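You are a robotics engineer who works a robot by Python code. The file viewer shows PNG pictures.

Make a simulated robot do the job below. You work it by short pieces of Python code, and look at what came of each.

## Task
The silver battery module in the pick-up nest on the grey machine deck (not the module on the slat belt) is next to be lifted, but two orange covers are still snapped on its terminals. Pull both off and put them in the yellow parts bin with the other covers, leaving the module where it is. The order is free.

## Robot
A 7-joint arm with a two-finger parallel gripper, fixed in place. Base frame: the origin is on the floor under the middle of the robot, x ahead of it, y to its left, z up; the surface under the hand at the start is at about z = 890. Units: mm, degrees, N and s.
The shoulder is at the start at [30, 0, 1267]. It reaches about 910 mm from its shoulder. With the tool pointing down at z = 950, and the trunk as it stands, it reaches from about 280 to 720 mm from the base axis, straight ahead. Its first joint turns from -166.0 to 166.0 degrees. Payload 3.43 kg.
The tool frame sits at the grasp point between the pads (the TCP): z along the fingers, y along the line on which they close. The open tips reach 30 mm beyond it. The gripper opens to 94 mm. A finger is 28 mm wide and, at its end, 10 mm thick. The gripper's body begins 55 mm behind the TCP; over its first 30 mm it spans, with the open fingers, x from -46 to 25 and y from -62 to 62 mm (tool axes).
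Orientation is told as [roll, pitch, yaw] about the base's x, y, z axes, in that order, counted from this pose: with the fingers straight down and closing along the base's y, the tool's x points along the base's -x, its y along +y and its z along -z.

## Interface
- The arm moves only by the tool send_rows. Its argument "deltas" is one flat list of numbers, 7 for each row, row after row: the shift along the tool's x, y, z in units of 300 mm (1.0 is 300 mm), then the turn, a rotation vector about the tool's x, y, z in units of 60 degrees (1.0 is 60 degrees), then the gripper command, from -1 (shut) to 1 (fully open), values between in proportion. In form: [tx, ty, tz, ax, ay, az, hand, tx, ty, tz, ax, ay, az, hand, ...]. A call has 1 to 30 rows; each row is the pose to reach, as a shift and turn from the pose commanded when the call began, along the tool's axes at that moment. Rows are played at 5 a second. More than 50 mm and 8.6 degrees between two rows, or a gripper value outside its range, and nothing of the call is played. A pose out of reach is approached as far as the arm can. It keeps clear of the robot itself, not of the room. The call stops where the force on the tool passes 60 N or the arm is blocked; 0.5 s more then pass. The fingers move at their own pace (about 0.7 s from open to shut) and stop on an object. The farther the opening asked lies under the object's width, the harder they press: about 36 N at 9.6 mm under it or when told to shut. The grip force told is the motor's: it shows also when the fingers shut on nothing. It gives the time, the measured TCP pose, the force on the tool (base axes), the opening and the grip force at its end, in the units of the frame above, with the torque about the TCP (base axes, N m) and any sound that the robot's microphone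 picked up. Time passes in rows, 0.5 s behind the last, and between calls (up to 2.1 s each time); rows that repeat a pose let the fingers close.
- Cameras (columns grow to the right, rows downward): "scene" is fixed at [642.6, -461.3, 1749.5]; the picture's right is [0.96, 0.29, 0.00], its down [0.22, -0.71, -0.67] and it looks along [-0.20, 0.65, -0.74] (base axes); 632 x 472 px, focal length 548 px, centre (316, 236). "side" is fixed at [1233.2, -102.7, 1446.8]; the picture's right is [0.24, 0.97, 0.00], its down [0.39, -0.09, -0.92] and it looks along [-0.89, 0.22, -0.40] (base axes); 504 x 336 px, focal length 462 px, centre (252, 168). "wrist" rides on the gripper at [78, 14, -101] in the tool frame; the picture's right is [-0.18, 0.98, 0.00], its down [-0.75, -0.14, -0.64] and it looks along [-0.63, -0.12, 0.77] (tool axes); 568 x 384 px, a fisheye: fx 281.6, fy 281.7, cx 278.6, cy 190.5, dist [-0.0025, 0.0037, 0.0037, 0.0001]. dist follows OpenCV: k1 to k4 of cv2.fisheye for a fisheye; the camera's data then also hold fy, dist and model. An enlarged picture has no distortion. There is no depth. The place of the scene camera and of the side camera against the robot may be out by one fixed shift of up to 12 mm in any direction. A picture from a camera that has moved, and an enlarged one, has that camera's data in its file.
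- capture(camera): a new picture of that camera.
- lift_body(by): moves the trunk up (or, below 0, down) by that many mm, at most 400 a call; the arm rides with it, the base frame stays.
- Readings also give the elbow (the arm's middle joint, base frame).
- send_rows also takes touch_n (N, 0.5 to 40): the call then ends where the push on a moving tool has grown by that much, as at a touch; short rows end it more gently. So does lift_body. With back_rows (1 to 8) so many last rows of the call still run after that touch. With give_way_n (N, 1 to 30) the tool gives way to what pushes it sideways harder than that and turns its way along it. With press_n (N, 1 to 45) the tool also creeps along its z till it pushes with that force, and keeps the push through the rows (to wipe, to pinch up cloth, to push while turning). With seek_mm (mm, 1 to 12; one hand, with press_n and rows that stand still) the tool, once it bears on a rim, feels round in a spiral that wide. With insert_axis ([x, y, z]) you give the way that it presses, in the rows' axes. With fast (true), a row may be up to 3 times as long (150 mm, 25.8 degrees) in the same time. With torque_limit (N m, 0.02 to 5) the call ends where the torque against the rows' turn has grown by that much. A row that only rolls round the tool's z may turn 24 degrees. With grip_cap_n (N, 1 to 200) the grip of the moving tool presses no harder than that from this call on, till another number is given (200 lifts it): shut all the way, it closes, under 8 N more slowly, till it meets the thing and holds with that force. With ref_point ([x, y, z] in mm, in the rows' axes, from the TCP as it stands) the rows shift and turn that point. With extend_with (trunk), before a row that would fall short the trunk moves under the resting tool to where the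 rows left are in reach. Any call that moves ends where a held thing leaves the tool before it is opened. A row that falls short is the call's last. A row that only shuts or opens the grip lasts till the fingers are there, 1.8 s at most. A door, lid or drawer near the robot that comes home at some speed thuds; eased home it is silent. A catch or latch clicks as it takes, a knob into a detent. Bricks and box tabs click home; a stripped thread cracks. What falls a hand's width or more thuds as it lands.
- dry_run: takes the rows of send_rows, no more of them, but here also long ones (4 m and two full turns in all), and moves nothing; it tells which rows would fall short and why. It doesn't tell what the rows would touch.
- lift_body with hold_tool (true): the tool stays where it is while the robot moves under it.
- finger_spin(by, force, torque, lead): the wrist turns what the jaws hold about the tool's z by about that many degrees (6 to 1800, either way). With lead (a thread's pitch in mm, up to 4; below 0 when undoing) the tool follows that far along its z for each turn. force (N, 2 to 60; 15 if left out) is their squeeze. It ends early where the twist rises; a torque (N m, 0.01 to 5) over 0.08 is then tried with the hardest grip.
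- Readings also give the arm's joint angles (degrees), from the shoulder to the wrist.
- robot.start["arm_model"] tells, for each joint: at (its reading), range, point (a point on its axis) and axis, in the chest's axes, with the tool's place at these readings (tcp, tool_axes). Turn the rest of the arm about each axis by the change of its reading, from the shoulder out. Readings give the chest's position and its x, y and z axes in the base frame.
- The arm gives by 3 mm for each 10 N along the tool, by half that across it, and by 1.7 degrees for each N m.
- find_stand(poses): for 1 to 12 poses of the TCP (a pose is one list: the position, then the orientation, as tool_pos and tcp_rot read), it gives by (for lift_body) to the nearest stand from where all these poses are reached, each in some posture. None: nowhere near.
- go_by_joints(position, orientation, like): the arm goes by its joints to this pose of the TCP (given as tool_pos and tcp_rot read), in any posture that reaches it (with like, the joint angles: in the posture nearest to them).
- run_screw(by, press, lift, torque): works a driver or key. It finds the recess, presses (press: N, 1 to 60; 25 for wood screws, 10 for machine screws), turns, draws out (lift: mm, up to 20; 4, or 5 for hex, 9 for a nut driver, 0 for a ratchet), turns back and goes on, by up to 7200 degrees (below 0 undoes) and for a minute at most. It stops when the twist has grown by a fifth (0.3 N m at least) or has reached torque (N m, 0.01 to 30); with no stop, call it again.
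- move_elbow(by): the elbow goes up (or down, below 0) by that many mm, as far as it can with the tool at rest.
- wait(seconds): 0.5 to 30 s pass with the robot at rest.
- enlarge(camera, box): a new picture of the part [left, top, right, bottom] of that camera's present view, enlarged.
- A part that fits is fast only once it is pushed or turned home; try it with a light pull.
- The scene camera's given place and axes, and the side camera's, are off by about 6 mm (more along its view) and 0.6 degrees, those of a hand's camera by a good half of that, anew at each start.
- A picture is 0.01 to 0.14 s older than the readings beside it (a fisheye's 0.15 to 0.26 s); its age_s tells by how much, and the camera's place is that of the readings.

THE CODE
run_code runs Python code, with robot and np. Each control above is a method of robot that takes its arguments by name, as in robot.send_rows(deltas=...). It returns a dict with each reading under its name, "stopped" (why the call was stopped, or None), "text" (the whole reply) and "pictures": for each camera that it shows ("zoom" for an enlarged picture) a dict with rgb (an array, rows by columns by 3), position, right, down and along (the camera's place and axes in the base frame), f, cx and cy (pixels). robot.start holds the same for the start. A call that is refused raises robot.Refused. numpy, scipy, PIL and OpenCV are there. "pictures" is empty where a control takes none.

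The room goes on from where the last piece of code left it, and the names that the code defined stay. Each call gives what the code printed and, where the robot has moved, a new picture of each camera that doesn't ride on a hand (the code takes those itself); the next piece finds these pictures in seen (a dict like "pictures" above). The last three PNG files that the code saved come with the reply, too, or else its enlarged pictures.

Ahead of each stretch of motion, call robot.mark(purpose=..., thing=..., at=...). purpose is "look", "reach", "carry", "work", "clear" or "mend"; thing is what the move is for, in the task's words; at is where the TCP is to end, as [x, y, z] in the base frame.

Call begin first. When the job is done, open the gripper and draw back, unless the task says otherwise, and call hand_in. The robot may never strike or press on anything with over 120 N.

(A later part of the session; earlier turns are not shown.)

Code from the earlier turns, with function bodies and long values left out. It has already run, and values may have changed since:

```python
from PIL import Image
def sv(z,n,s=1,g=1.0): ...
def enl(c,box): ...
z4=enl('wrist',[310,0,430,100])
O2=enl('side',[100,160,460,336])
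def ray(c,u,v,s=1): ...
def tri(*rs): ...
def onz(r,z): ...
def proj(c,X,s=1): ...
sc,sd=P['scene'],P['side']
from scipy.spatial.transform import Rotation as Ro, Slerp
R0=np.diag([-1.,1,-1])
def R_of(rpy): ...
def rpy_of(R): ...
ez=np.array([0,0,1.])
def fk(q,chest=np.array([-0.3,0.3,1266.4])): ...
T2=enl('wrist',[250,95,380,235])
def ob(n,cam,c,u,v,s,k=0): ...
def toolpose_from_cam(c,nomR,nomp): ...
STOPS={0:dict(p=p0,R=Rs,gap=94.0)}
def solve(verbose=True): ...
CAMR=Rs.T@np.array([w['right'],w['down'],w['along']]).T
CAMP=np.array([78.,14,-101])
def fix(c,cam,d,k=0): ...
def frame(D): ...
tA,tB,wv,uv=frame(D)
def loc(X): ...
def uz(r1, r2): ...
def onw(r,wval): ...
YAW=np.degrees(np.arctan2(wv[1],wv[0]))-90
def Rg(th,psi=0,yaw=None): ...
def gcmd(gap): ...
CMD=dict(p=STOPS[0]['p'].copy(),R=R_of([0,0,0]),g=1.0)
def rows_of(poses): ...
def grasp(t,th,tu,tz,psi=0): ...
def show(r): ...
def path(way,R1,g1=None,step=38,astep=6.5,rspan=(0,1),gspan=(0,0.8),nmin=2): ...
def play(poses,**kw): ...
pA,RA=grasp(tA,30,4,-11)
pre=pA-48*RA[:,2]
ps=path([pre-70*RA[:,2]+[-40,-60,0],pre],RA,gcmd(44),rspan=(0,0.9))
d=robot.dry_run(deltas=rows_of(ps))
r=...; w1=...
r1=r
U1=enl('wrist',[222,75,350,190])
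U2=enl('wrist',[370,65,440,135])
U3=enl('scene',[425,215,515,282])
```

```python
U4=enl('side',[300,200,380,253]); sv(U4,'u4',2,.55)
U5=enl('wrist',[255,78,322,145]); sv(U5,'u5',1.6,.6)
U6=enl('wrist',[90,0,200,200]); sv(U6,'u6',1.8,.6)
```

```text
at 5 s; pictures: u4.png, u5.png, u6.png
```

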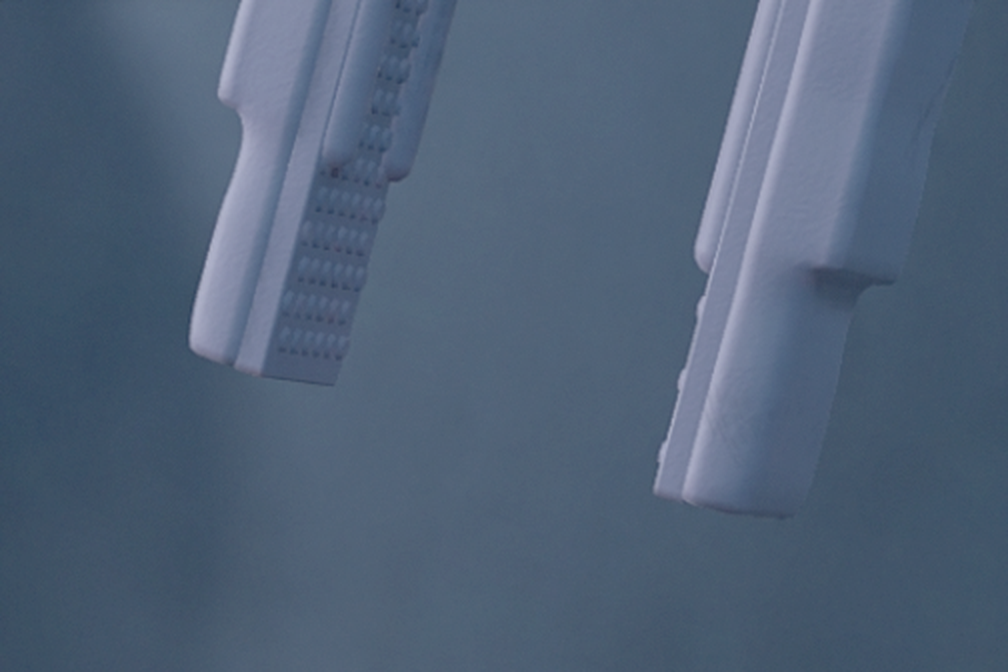

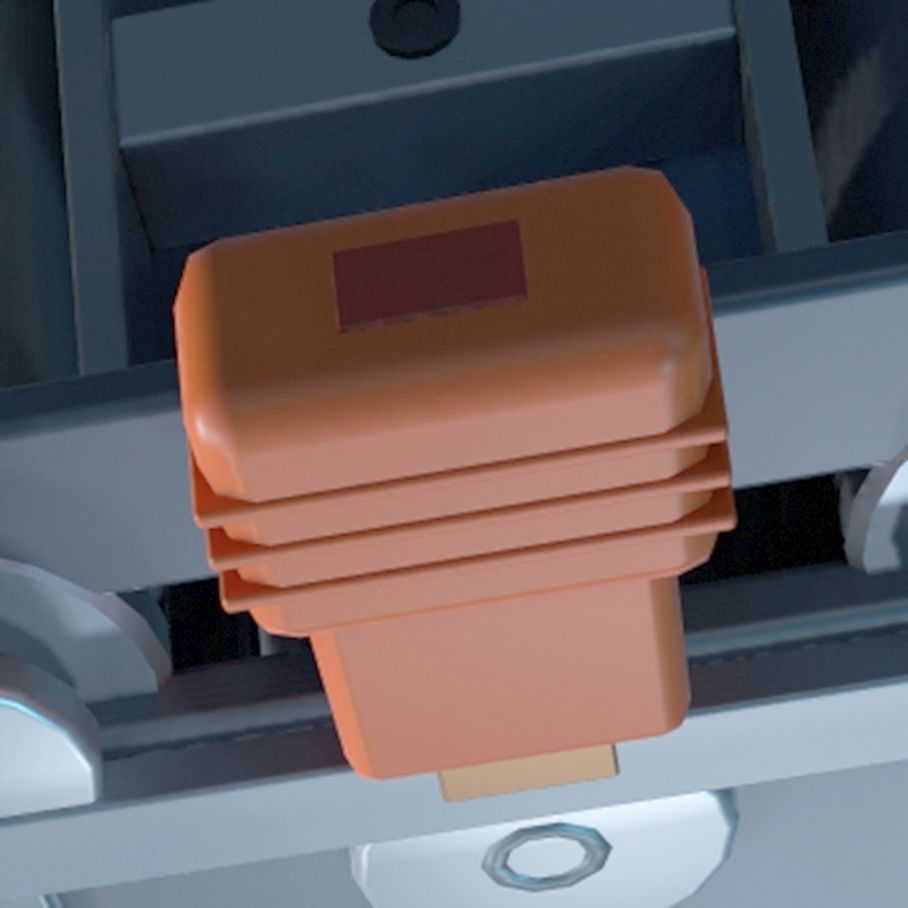

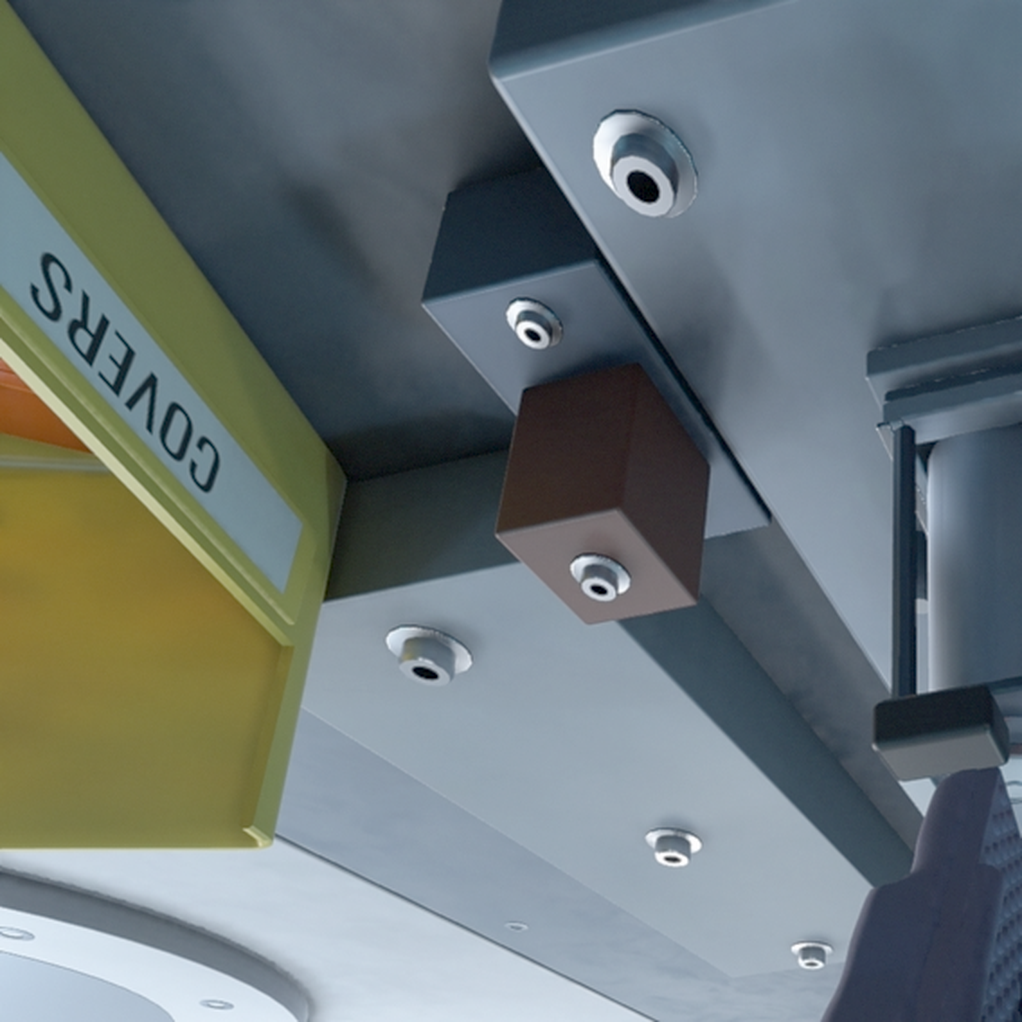

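```python
def stop_of(r,wc,gap):
    pf,Rf,_=fk(r['joint angles'],np.array(r['chest position']))
    Rc=np.array([wc['right'],wc['down'],wc['along']]).T@CAMR.T
    R=Ro.from_matrix([Rf,R_of(r['tcp_rot']),Rc]).mean().as_matrix()
    ps=[pf,np.array(r['tool_pos']),wc['position']-R@CAMP];print(ps)
    return dict(p=np.mean(ps,axis=0),R=R,gap=gap)
STOPS[1]=stop_of(r1,w1,45.0)
for n,(u,v) in dict(r1L=(197,524),r2L=(211,567),r3L=(224,609),r1R=(727,437),r2R=(731,482),r3R=(736,526),t3=(619,775),t4=(445,802)).items(): ob('A'+n,'wrist',U5,u,v,1.6,1)
for n,(u,v) in dict(r1L=(195,515),r2L=(183,553),r3L=(171,590),r1R=(637,442),r2R=(614,482),r3R=(593,520),t3=(308,748),t4=(166,771)).items(): ob('B'+n,'wrist',U2,u,v,1.6,1)
ob('nb','wrist',U6,643,187,1.8,1);ob('b1','wrist',U6,426,673,1.8,1);ob('b2','wrist',U6,672,859,1.8,1)
ob('b3','wrist',U6,812,963,1.8,1);ob('b3','wrist',T2,283,860,1.8,0)
ob('F:1:-1','wrist',U1,172,582,2,1);ob('F:1:1','wrist',U1,909,460,2,1);ob('F:-1:-1','wrist',U1,276,920,2,1)
ob('F:-1:-1','scene',U3,367,471,1.6,1);ob('F:-1:1','scene',U3,636,354,1.6,1);ob('F:1:1','scene',U3,508,307,1.6,1)
ob('F:-1:-1','side',U4,262,376,2,1);ob('F:1:-1','side',U4,335,386,2,1);ob('F:-1:1','side',U4,653,494,2,1)
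D=solve()
tA,tB,wv,uv=frame(D);print(tA,tB,np.degrees(np.arctan2(wv[1],wv[0])),np.linalg.norm(tB-tA),np.linalg.norm(D['X']['Ar2L']-D['X']['Ar2R']))
for n in('wa','dc','m2a','r2a'):print(n,D['X'][n])
# bin map
z4f=fix(z4,'wrist',D,0);zf=D['X']['m2a'][2]
for pt in[(268,270),(345,255),(122,445),(125,365),(220,548),(205,620),(360,440),(418,465),(463,583),(447,652),(320,715),(260,735)]: print(pt,onz(ray(z4f,*pt,1.5),zf-2))
print('floor corner',onz(ray(z4f,608,660,1.5),zf-14),onz(ray(z4f,368,45,1.5),zf-14))
scf=fix(sc,'scene',D);O2f=fix(O2,'side',D)
BIN={}
for n,a,b in (('backfar',(189,303),(238,222)),('backnear',(193,385),(67,275)),('frontfar',(331,282),(431,328)),('frontnear',(349,359),(252,406))):
    BIN[n]=tri(ray(scf,*a),ray(O2f,*b,2))[0];print(n,BIN[n])
```

```text
[array([ 697.5,  161. , 1103. ]), array([ 698. ,  160.9, 1102.8]), array([ 699.9,  160.5, 1102.7])]
nb scene 0 [ 0.6 -0.7]
nb wrist 0 [-0.8 -0.1]
F:-1:1 wrist 0 [-0.  -0.5]
F:1:-1 side 0 [0.1 0.5]
F:-1:-1 side 1 [-0.4 -0.8]
F:1:-1 side 1 [-0.3 -1. ]
F:-1:1 side 1 [-0.6 -0.7]
cost 41.24018743488542 {'shift': [4.94, -2.06, -7.43], 'scene': [1.03, 0.28, -1.53, -0.43, -0.28, -0.01], 'side': [1.01, -1.2, -1.33, -0.12, -0.16, 0.15], 'wrist': [2.46, -3.66, -4.2, 0.31, -0.12, -0.36], 'fw': 13.68, 'fg': 1.04, 'fz': 30.23} {0: array([-0. ,  0.1, -0.2,  0. , -0. ,  0.1]), 1: array([-0. , -0.1,  0.3, -0. ,  0.1, -0.1])}
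sigma [0.7 0.7 0.9]
[ 725.   137.6 1043.1] [ 782.2  195.2 1043.1] 45.189407826875055 81.1385179390441 28.657159741034356
wa [ 510.6 -242.2  888.7]
dc [968.4 583.2 889.3]
m2a [413.5 -20.9 905.6]
r2a [477.3  23.  905.9]
(268, 270) [375.7 -57.7 903.6]
(345, 255) [376.1 -35.6 903.6]
(122, 445) [ 413.  -102.1  903.6]
(125, 365) [ 391.9 -100.2  903.6]
(220, 548) [448.1 -71.9 903.6]
(205, 620) [469.5 -77.  903.6]
(360, 440) [424.8 -28.5 903.6]
(418, 465) [435.  -10.  903.6]
(463, 583) [473.    7.6 903.6]
(447, 652) [494.4   4.6 903.6]
(320, 715) [508.1 -37.4 903.6]
(260, 735) [511.4 -58.1 903.6]
floor corner [511.2  64.7 891.6] [330.5 -28.6 891.6]
backfar [ 304.   -34.7 1009.2]
backnear [ 374.  -164.5 1012.7]
frontfar [ 512.2   71.1 1013.7]
frontnear [ 576.6  -55.8 1011.8]
at 5 s; pictures: none, as the robot has not moved
```

```python
YAW=np.degrees(np.arctan2(wv[1],wv[0]))-90
CMD['p']=STOPS[1]['p']+D['st'][1][:3]
pA,RA=grasp(tA,30,4,-10.5)
robot.mark(purpose='reach',thing='near orange cover on the module terminal',at=[float(x) for x in pA])
r=play(path([pA],RA,step=11))
if r['stopped'] is None and np.linalg.norm(r['force'])<4:
    r=play([(pA,RA,-1.0)])
V1=enl('scene',[435,235,515,295]); sv(V1,'v1',1.5,.6)
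V2=enl('side',[290,230,380,290]); sv(V2,'v2',2,.6)
V3=enl('wrist',[215,90,355,220]); sv(V3,'v3',1.6,.55)
```

```text
time: 6.9
tool_pos: [715.5, 147.1, 1062.3]
tcp_rot: [-0.1, -30.1, -45.0]
force: [-4.0, 1.8, 10.1]
wrist_torque: [-0.23, 0.1, -0.15]
finger_gap: 45.6
finger_force: 0.5
joint angles: [-25.2, 58.5, -12.4, 55.3, -20.2, 55.2, 74.7]
elbow: [330.6, 131.8, 1335.4]
joints allow a turn about the tool's z of: [120.0, -260.0]
trunk travel left (down, up): [-186.0, 404.0]
chest position: [-0.5, 1.3, 1176.7]
chest axes: [[1.0, 0.0004, 0.0008], [-0.0004, 1.0, -0.0002], [-0.0008, 0.0002, 1.0]]
cmd [ 717.2  145.4 1058.6] [  0.  -30.  -44.8] fk [ 715.7  148.1 1062.3]
at 7 s; pictures: scene, side, v1.png, v2.png, v3.png
```

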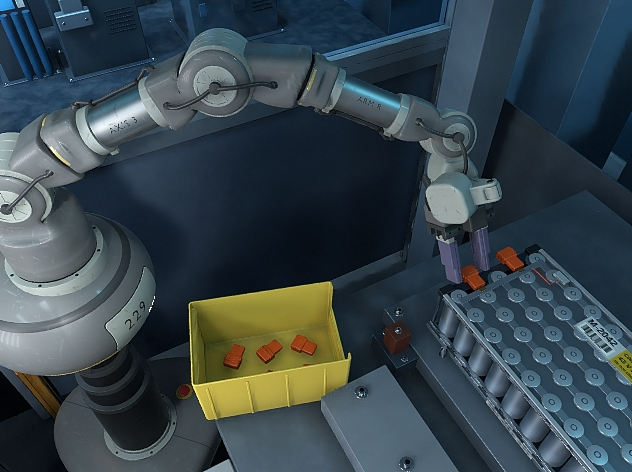

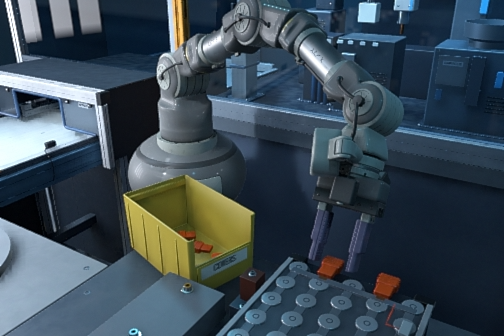

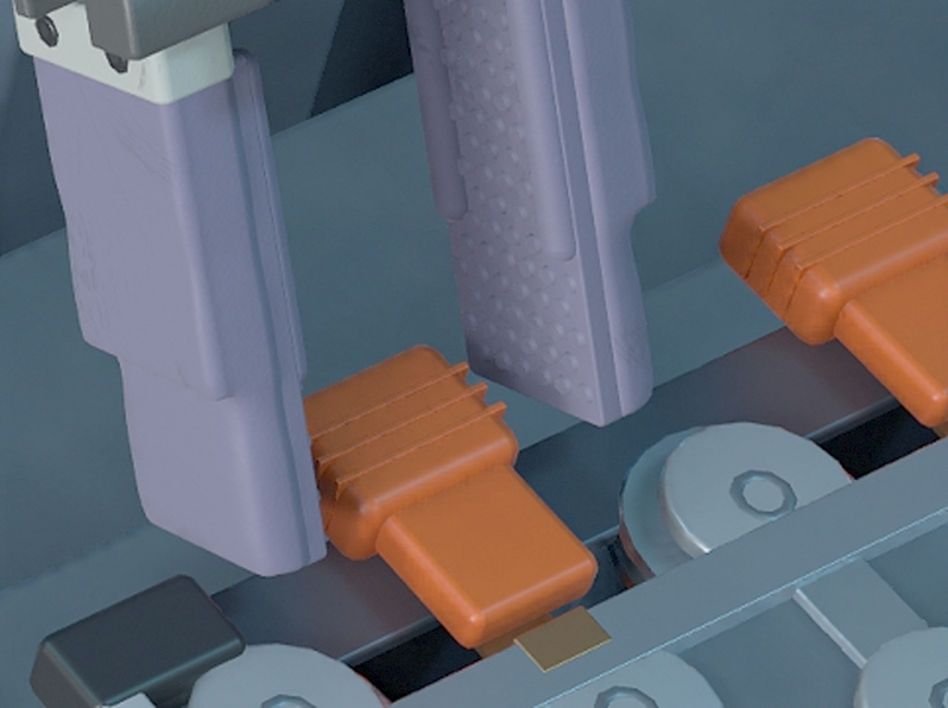

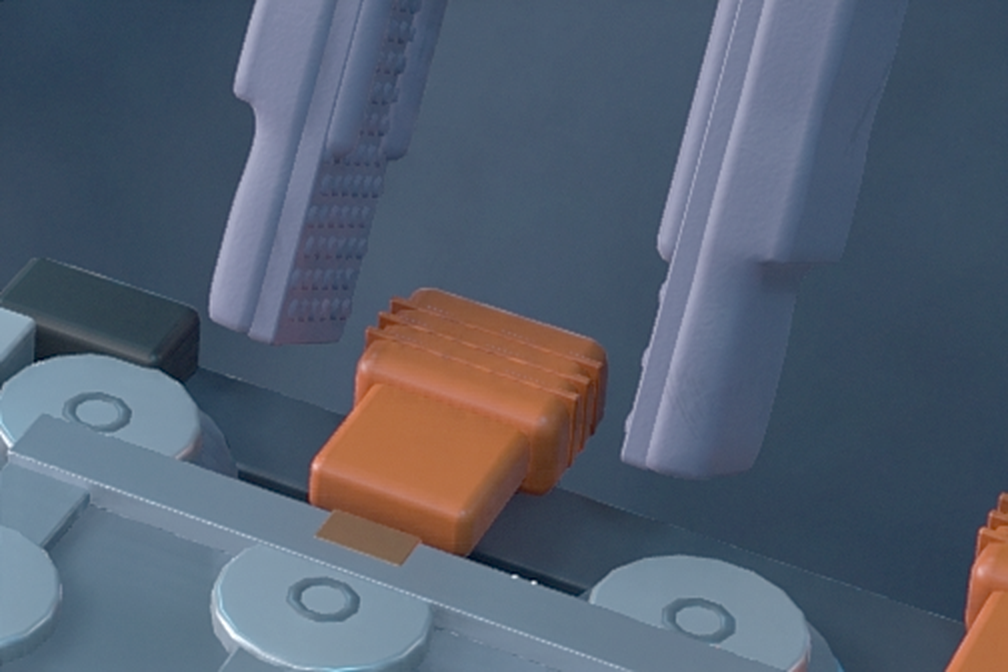

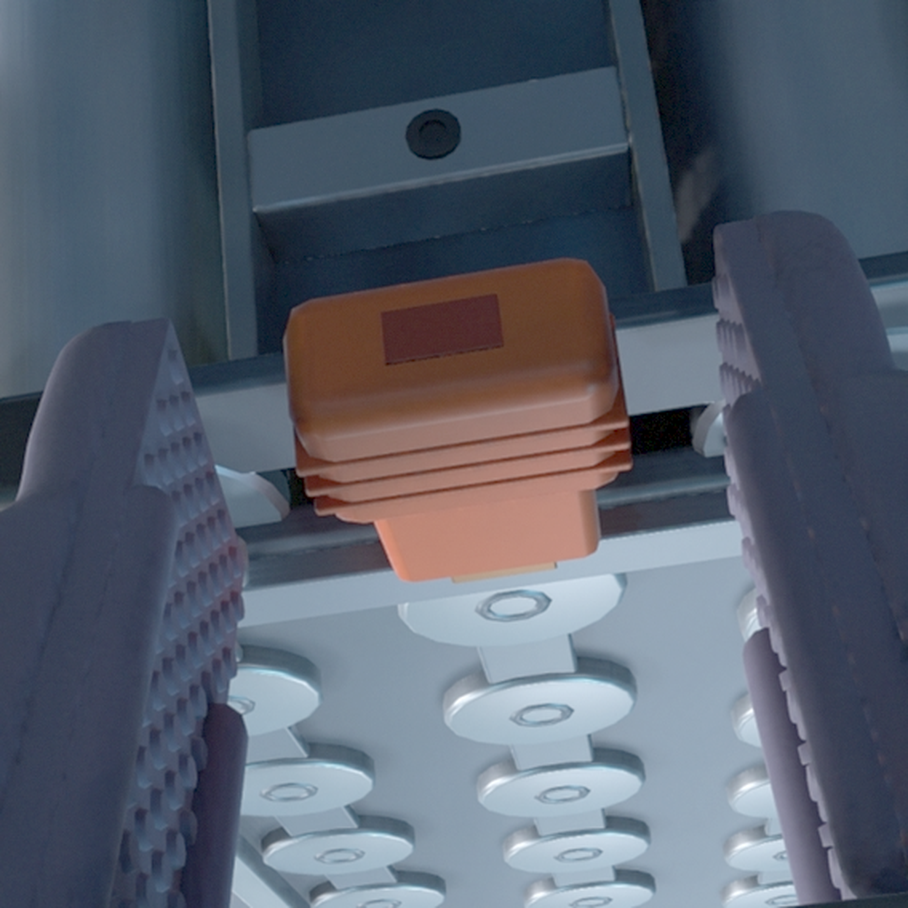

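```python
pA2=pA-5.2*RA[:,2]
robot.mark(purpose='reach',thing='near orange cover on the module terminal',at=[float(x) for x in pA2])
r=play([(pA2,RA,CMD['g']),(pA2,RA,-1.0)])
V1=enl('scene',[435,235,515,295]); sv(V1,'v1',1.5,.6)
V2=enl('side',[290,230,380,290]); sv(V2,'v2',2,.6)
V3=enl('wrist',[215,90,355,220]); sv(V3,'v3',1.6,.55)
```

```text
time: 8.1
tool_pos: [715.7, 145.4, 1061.8]
tcp_rot: [-0.4, -29.8, -44.8]
force: [-2.8, -0.6, 3.2]
wrist_torque: [-0.09, 0.08, -0.05]
finger_gap: 26.7
finger_force: 36.6
joint angles: [-25.1, 58.3, -12.3, 55.4, -20.1, 55.5, 74.5]
elbow: [329.5, 132.4, 1332.1]
joints allow a turn about the tool's z of: [120.0, -260.0]
trunk travel left (down, up): [-186.0, 404.0]
chest position: [-0.1, -0.3, 1176.7]
chest axes: [[1.0, -0.0001, 0.0003], [0.0001, 1.0, 0.0], [-0.0003, 0.0, 1.0]]
heard: pop
cmd [ 715.4  147.2 1063.1] [ -0.  -30.  -44.8] fk [ 715.1  145.6 1063.5]
at 8 s; pictures: scene, side, v1.png, v2.png, v3.png
```

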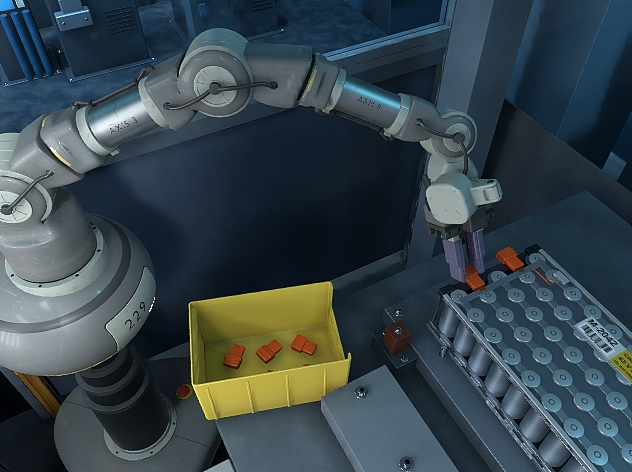

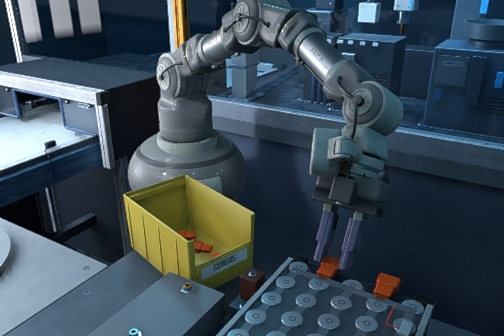

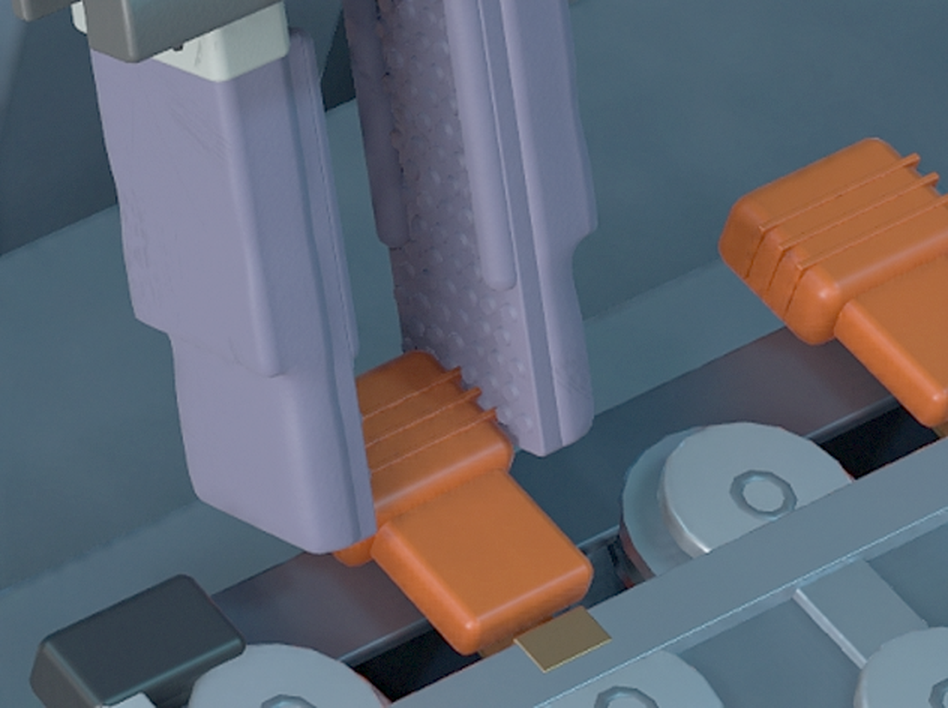

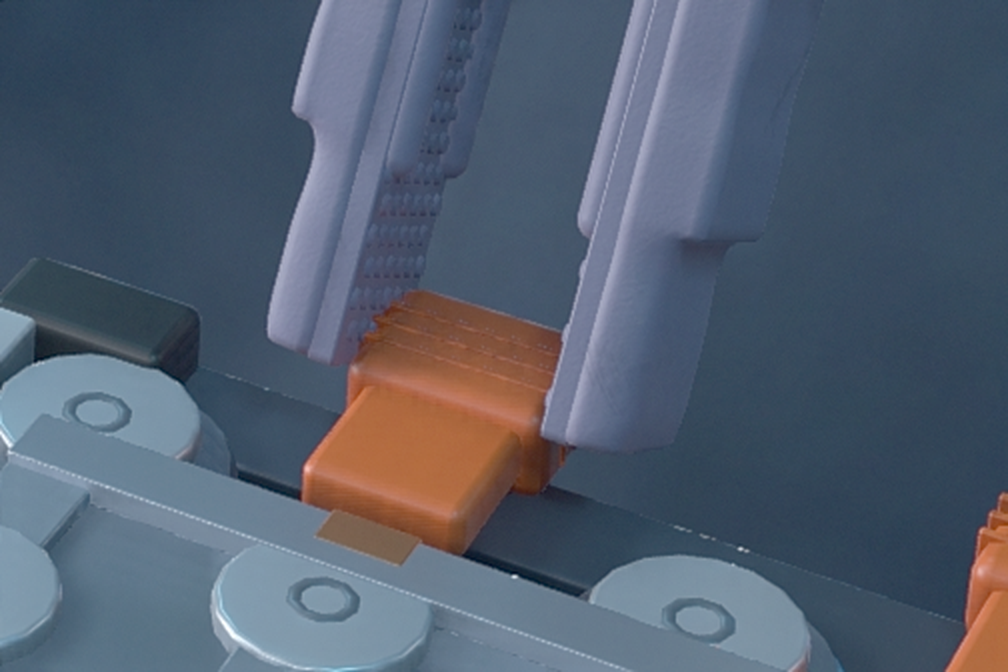

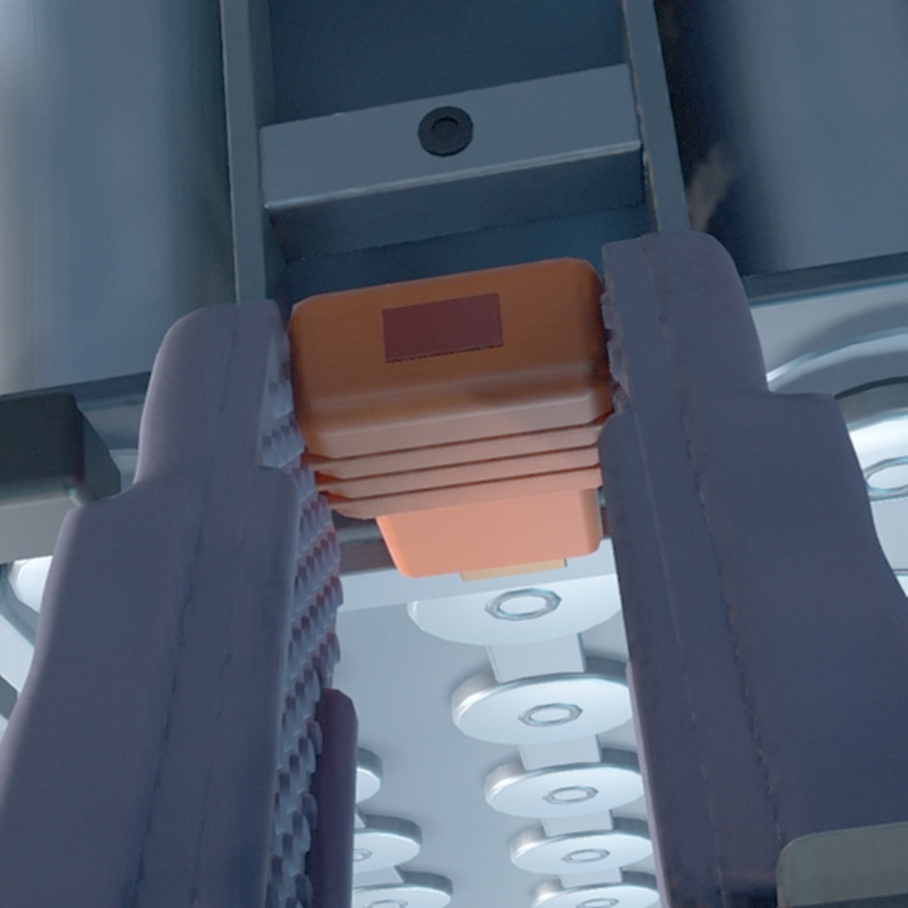

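```python
HOLD_A=dict(p=np.array([715.4,145.8,1062.7]),R=RA.copy())
up=CMD['p']+ez*38-uv*6
robot.mark(purpose='work',thing='pull the near orange cover off its terminal',at=[float(x) for x in up])
r=play(path([up],RA,step=10))
V1=enl('scene',[430,215,520,300]); sv(V1,'v1',1.5,.6)
V2=enl('side',[280,210,400,290]); sv(V2,'v2',2,.6)
V3=enl('wrist',[215,60,355,200]); sv(V3,'v3',1.6,.55)
```

```text
time: 9.8
tool_pos: [713.0, 150.1, 1099.4]
tcp_rot: [0.0, -29.8, -44.8]
force: [-0.3, -0.3, -0.2]
wrist_torque: [-0.04, -0.01, 0.0]
finger_gap: 26.7
finger_force: 36.0
joint angles: [-25.4, 55.5, -12.1, 54.4, -19.6, 58.8, 72.9]
elbow: [321.4, 131.2, 1353.1]
joints allow a turn about the tool's z of: [120.0, -260.0]
trunk travel left (down, up): [-186.0, 404.0]
chest position: [0.1, -0.5, 1175.3]
chest axes: [[1.0, 0.0, -0.0003], [0.0, 1.0, -0.0001], [0.0003, 0.0001, 1.0]]
cmd [ 711.1  151.4 1101.1] [ -0.  -30.  -44.8] fk [ 711.9  150.3 1099. ]
at 10 s; pictures: scene, side, v1.png, v2.png, v3.png
```

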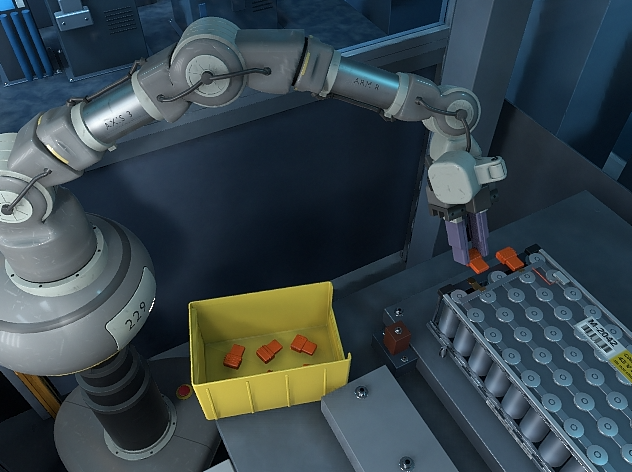

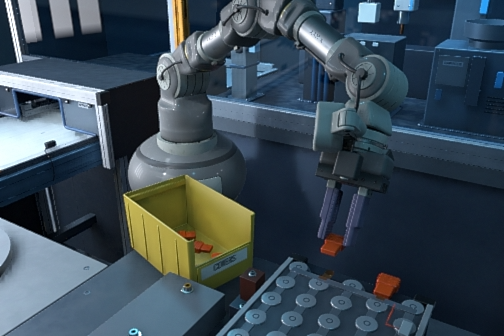

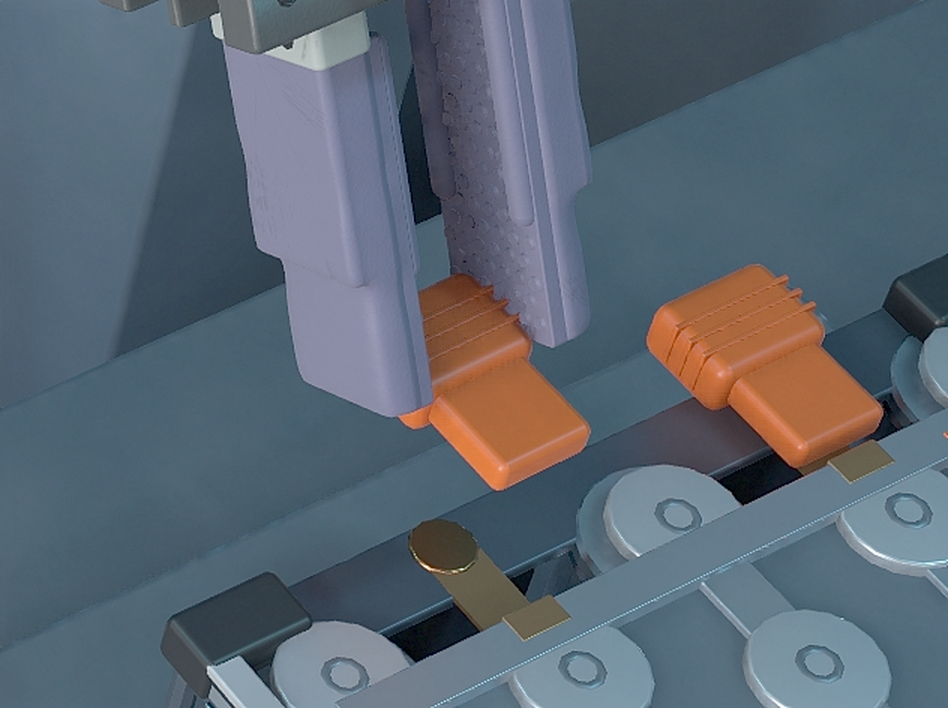

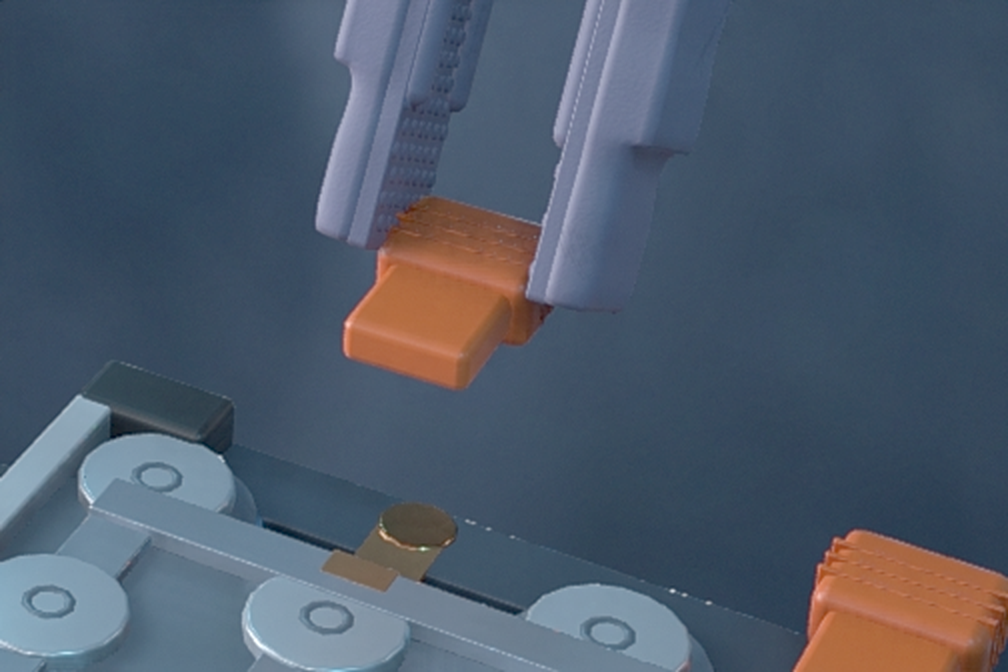

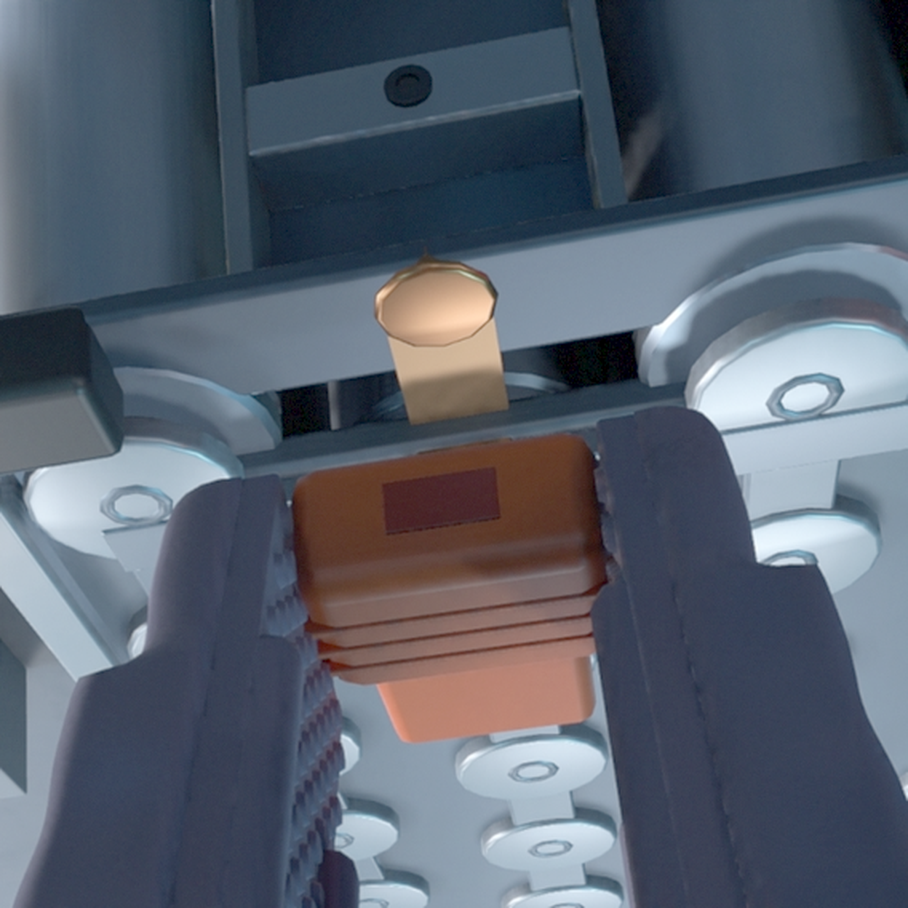

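```python
import cv2
bc=np.mean(list(BIN.values()),axis=0);e1=BIN['frontfar']+BIN['frontnear']-BIN['backfar']-BIN['backnear'];e1[2]=0;e1/=np.linalg.norm(e1);e2=np.cross(ez,e1)
print(bc,np.degrees(np.arctan2(e1[1],e1[0])))
def ortho(c,z,S=4):
    a,b=np.meshgrid(np.arange(-125,125,1/S),np.arange(80,-80,-1/S))
    X=np.array([bc[0],bc[1],z])+a[...,None]*e1+b[...,None]*e2;q=X-c['position'];zz=q@c['along']
    return cv2.remap(c['rgb'],(c['cx']+c['f']*(q@c['right'])/zz).astype('f4'),(c['cy']+c['f']*(q@c['down'])/zz).astype('f4'),cv2.INTER_LINEAR)
im=ortho(z4f,902);f=im.astype(int);mask=(f[...,0]>1.4*f[...,1])&(f[...,0]>40)
dist=cv2.distanceTransform((~mask).astype('u1'),cv2.DIST_L2,5)/4
sh=np.array([(u,v) for u in np.linspace(-11.5,10,8) for v in np.linspace(-14,14,8)]+[(u,v) for u in np.linspace(10,31,8) for v in np.linspace(-11,11,6)])
best={}
for yaw in range(-90,-19,5):
    an=np.radians(yaw)-np.arctan2(e1[1],e1[0]);Rr=np.array([[np.cos(an),-np.sin(an)],[np.sin(an),np.cos(an)]])
    for a in range(-55,56):
        for b in range(-20,41):
            q=sh@Rr.T+[a,b];c=dist[((80-q[:,1])*4).astype(int),((q[:,0]+125)*4).astype(int)].min()
            k=(a>0,yaw)
            if c>best.get(k,(-1,))[0]: best[k]=(round(float(c),1),a,b,q)
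for k in sorted(best): print(k,best[k][:3])
im2=(255*(im/255)**.7).astype('u1')
for side in(True,False):
    k=max((k for k in best if k[0]==side),key=lambda k:best[k][0])
    for x,y in best[k][3]: cv2.circle(im2,(int((x+125)*4),int((80-y)*4)),2,(0,0,255),-1)
Image.fromarray(im2).save('map.png')
```

```text
[ 441.7  -46.  1011.9] 27.570095409951833
(False, -90) (1.8, -34, 8)
(False, -85) (1.4, -34, 8)
(False, -80) (1.0, -34, 8)
(False, -75) (0.8, -34, 8)
(False, -70) (0.0, -55, -20)
(False, -65) (0.2, -33, 7)
(False, -60) (0.0, -55, -20)
(False, -55) (0.0, -55, -20)
(False, -50) (0.0, -55, -20)
(False, -45) (0.0, -55, -20)
(False, -40) (0.0, -55, -20)
(False, -35) (0.0, -55, -20)
(False, -30) (0.3, -31, 11)
(False, -25) (0.8, -32, 10)
(False, -20) (1.2, -33, 9)
(True, -90) (4.3, 38, 4)
(True, -85) (4.2, 37, 4)
(True, -80) (4.5, 36, 3)
(True, -75) (4.7, 35, 3)
(True, -70) (4.4, 34, 2)
(True, -65) (4.0, 32, 2)
(True, -60) (4.2, 29, 4)
(True, -55) (3.8, 27, 4)
(True, -50) (3.5, 25, 3)
(True, -45) (3.6, 23, 2)
(True, -40) (4.0, 21, 2)
(True, -35) (4.1, 19, 1)
(True, -30) (4.4, 18, 2)
(True, -25) (4.3, 17, 2)
(True, -20) (4.0, 16, 1)
at 10 s; pictures: map.png
```

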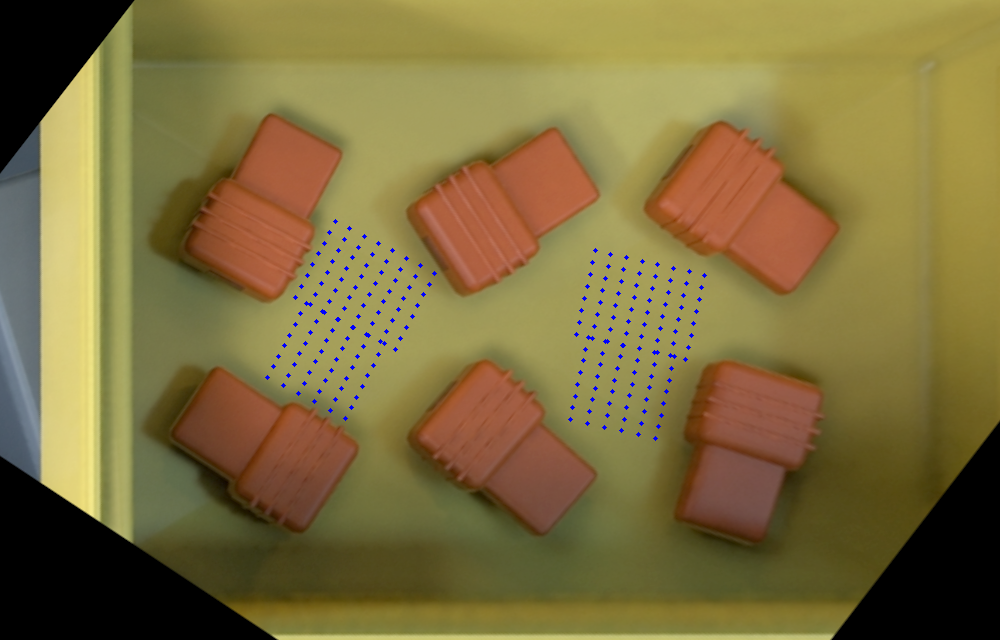

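```python
def binp(a,b,z): return np.array([bc[0],bc[1],z])+a*e1+b*e2
WALL=[binp(a,b,z) for a in np.linspace(-116,116,60) for b in(-69,69) for z in np.linspace(892,1013,25)]
WALL+=[binp(-107,b,z) for b in np.linspace(-70,70,36) for z in np.linspace(892,1013,25)]
WALL+=[binp(112,b,z) for b in np.linspace(-70,70,36) for z in np.linspace(892,1013,25)]
WALL=np.array(WALL)
def clear(poses,boxes,pts):
    out=[]
    prev=(CMD['p'],CMD['R'])
    for p,R,g in poses:
        m=1e9
        for f in(.33,.66,1):
            q=(pts-(prev[0]+(p-prev[0])*f))@R
            for lo,hi in boxes: m=min(m,np.linalg.norm(np.maximum(np.maximum(np.array(lo)-q,q-np.array(hi)),0),axis=1).min())
        out.append(round(m));prev=(p,R)
    return out
HAND=[((-15,-40,-55),(15,40,30)),((-46,-55,-85),(25,55,-55)),((-110,-65,-200),(110,65,-85))]
covA=[((-28,-15,15),(19,15,50))]
CMD['p']=np.array([712.2,150.4,1099.5])
RdA=Rg(0,yaw=-70);pdA=binp(-33,7,945)-6*RdA[:,0]
top=pdA.copy();top[2]=1125
ps=path([(CMD['p']+top)/2+[0,0,15],top+[0,0,10],top,top-[0,0,60],pdA],RdA,rspan=(0,0.7),step=36)
d=robot.dry_run(deltas=rows_of(ps));cl=clear(ps,HAND+covA,WALL);print(len(ps),d['text'],cl)
if min(cl)>=10 and 'every row' in d['text']:
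    robot.mark(purpose='carry',thing='first orange cover to the yellow parts bin',at=[float(x) for x in pdA])
    r=play(ps)
    w2=robot.capture(camera='wrist')['pictures']['wrist'];sv(w2,'w2',2,.7)
    V1=enl('scene',[200,290,330,390]); sv(V1,'v1',1.5,.7)
    V2=enl('side',[150,190,260,270]); sv(V2,'v2',2,.7)
```

```text
19 every row is in reach [177, 173, 156, 132, 105, 83, 65, 55, 56, 59, 69, 61, 44, 33, 32, 26, 13, 13, 13]
time: 14.0
tool_pos: [410.7, -59.5, 946.6]
tcp_rot: [0.0, -0.1, -70.2]
force: [0.3, -0.2, -0.9]
wrist_torque: [-0.01, 0.01, 0.02]
finger_gap: 26.7
finger_force: 35.1
joint angles: [3.2, 34.6, -6.7, 126.0, 11.3, 20.0, 50.8]
elbow: [265.1, -17.6, 1455.1]
joints allow a turn about the tool's z of: [170.0, -290.0]
trunk travel left (down, up): [-186.0, 404.0]
chest position: [0.0, -0.7, 1175.3]
chest axes: [[1.0, 0.0, -0.0003], [0.0, 1.0, 0.0001], [0.0003, -0.0001, 1.0]]
cmd [411.3 -60.7 945. ] [  0.   0. -70.] fk [409.6 -60.4 945.7]
at 14 s; pictures: scene, side, w2.png, v1.png, v2.png
```

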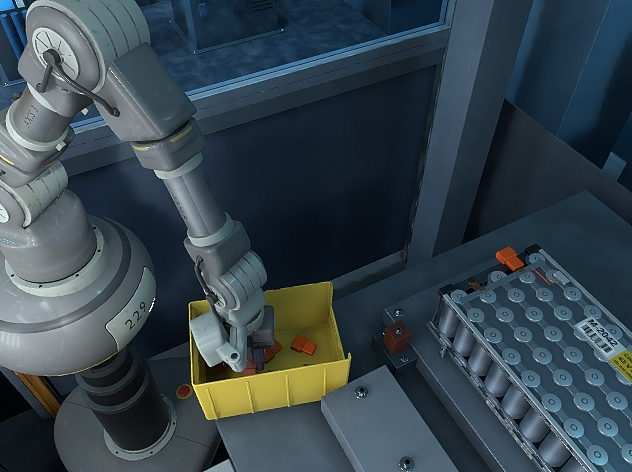

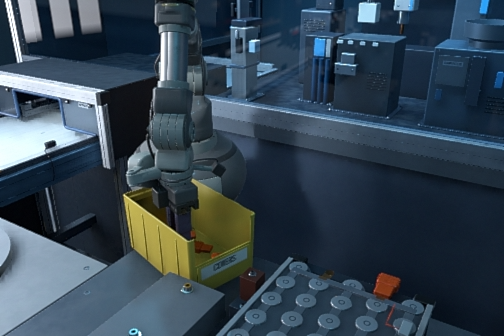

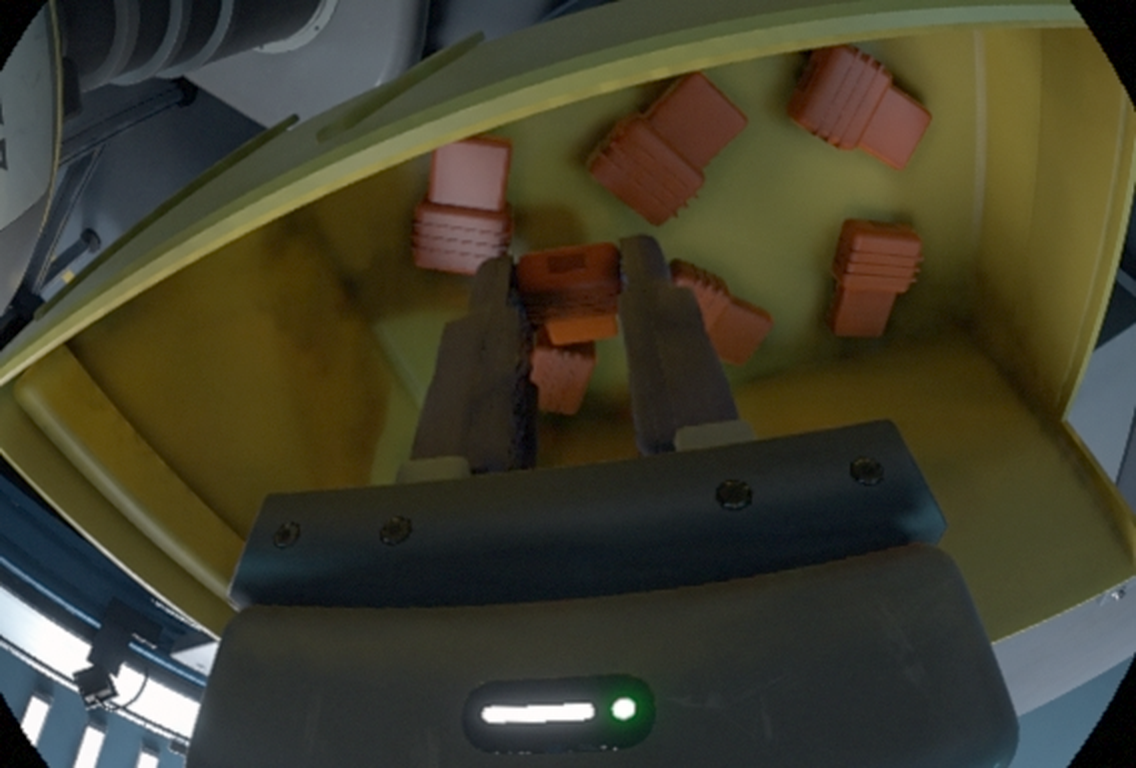

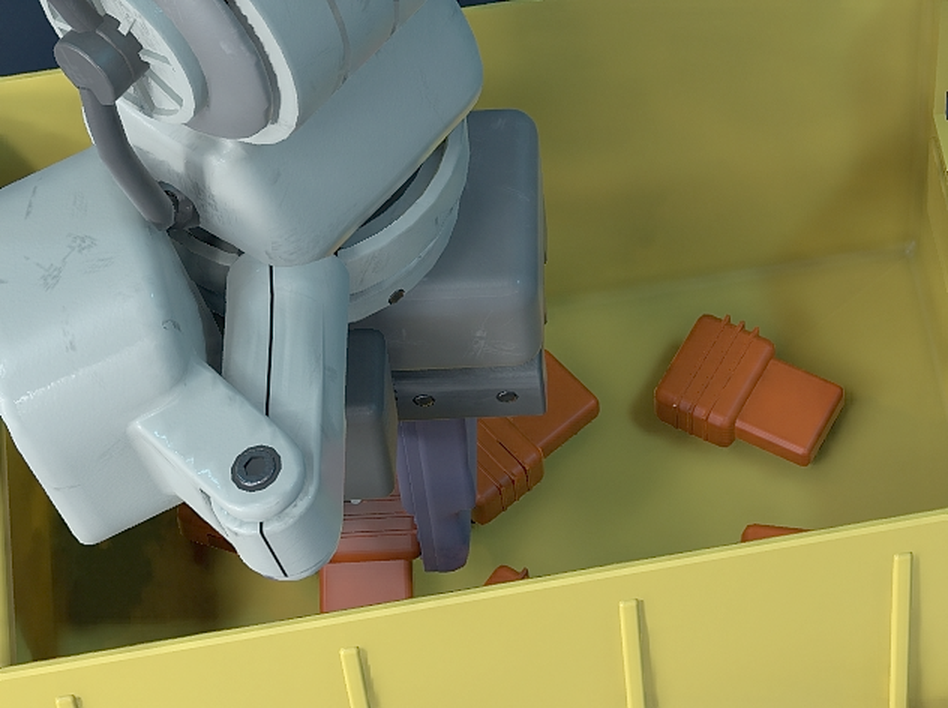

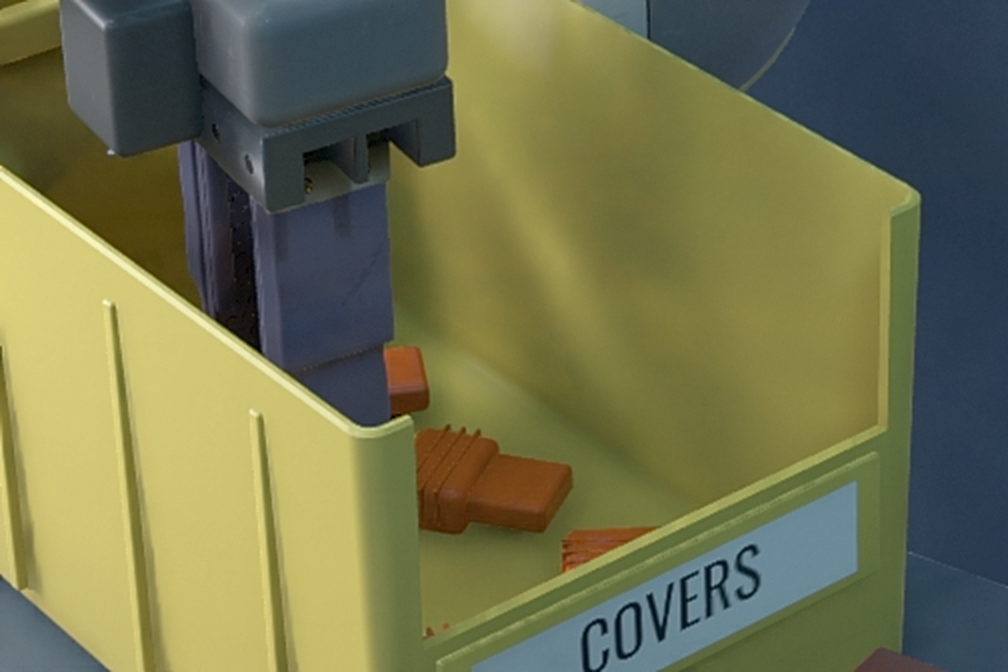

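```python
MOD=np.array([tA+u*uv+v*wv+z*ez for u in np.linspace(4,200,30) for v in np.linspace(-62,143,40) for z in(-4,-30,-60,-90)])
pB,RB=grasp(tB,60,1.5,-6,1.0);preB=pB-42*RB[:,2]
robot.mark(purpose='clear',thing='first orange cover in the yellow parts bin',at=[float(x) for x in pdA])
r=play([(CMD['p'],CMD['R'],gcmd(44))])
w3=robot.capture(camera='wrist')['pictures']['wrist'];sv(w3,'w3',2,.7)
top=pdA.copy();top[2]=1135
ps=path([top-[0,0,60],top,top+[0,0,15],preB-130*RB[:,2]-60*wv,preB-50*RB[:,2],preB],RB,rspan=(0.2,0.9),step=42,astep=7)
d=robot.dry_run(deltas=rows_of(ps));cl=clear(ps,HAND,WALL);cm=clear(ps,HAND,MOD);print(len(ps),d['text'],cl,cm)
if min(cl)>=10 and min(cm)>25 and 'every row' in d['text'] and r['finger_gap']>40:
    robot.mark(purpose='reach',thing='far orange cover on the module terminal',at=[float(x) for x in pB])
    r=play(ps);r2=r
    w4=robot.capture(camera='wrist')['pictures']['wrist']
    Y1=enl('wrist',[222,75,350,190]); sv(Y1,'y1',1.8,.55)
    Y2=enl('scene',[450,205,540,272]); sv(Y2,'y2',1.6,.6)
    Y3=enl('side',[345,225,435,305]); sv(Y3,'y3',2,.55)
```

```text
time: 14.7
tool_pos: [410.8, -59.4, 946.2]
tcp_rot: [0.0, -0.1, -70.2]
force: [0.6, 0.3, -0.5]
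mean force: [0.14, -0.52, 0.12]
wrist_torque: [-0.02, -0.02, -0.03]
finger_gap: 43.8
finger_force: 0.0
joint angles: [3.2, 34.7, -6.7, 126.0, 11.3, 19.9, 50.8]
elbow: [265.1, -17.6, 1455.1]
joints allow a turn about the tool's z of: [170.0, -290.0]
trunk travel left (down, up): [-186.0, 404.0]
chest position: [0.0, -0.6, 1175.3]
chest axes: [[1.0, 0.0, -0.0002], [0.0, 1.0, 0.0], [0.0002, 0.0, 1.0]]
cmd [411.3 -60.7 945. ] [  0.   0. -70.] fk [409.5 -60.4 945.1]
19 every row is in reach [13, 13, 19, 32, 34, 54, 68, 75, 78, 79, 80, 89, 112, 143, 178, 209, 226, 227, 226] [243, 243, 244, 247, 254, 248, 220, 188, 158, 133, 116, 112, 111, 107, 96, 79, 61, 47, 43]
time: 19.2
tool_pos: [739.2, 237.7, 1074.3]
tcp_rot: [0.8, -59.9, -44.7]
force: [0.0, -0.1, 0.0]
wrist_torque: [0.04, -0.01, 0.01]
finger_gap: 43.8
finger_force: 0.1
joint angles: [-38.3, 71.8, -19.9, 40.1, -45.4, 62.2, 98.1]
elbow: [317.6, 210.7, 1258.5]
joints allow a turn about the tool's z of: [80.0, -270.0]
trunk travel left (down, up): [-186.0, 404.0]
chest position: [-0.2, -0.0, 1177.7]
chest axes: [[1.0, 0.0, -0.0003], [0.0, 1.0, -0.0002], [0.0003, 0.0002, 1.0]]
cmd [ 738.2  237.2 1073.1] [  1.  -60.  -44.8] fk [ 738.2  238.2 1075.2]
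at 19 s; pictures: scene, side, y1.png, y2.png, y3.png
```

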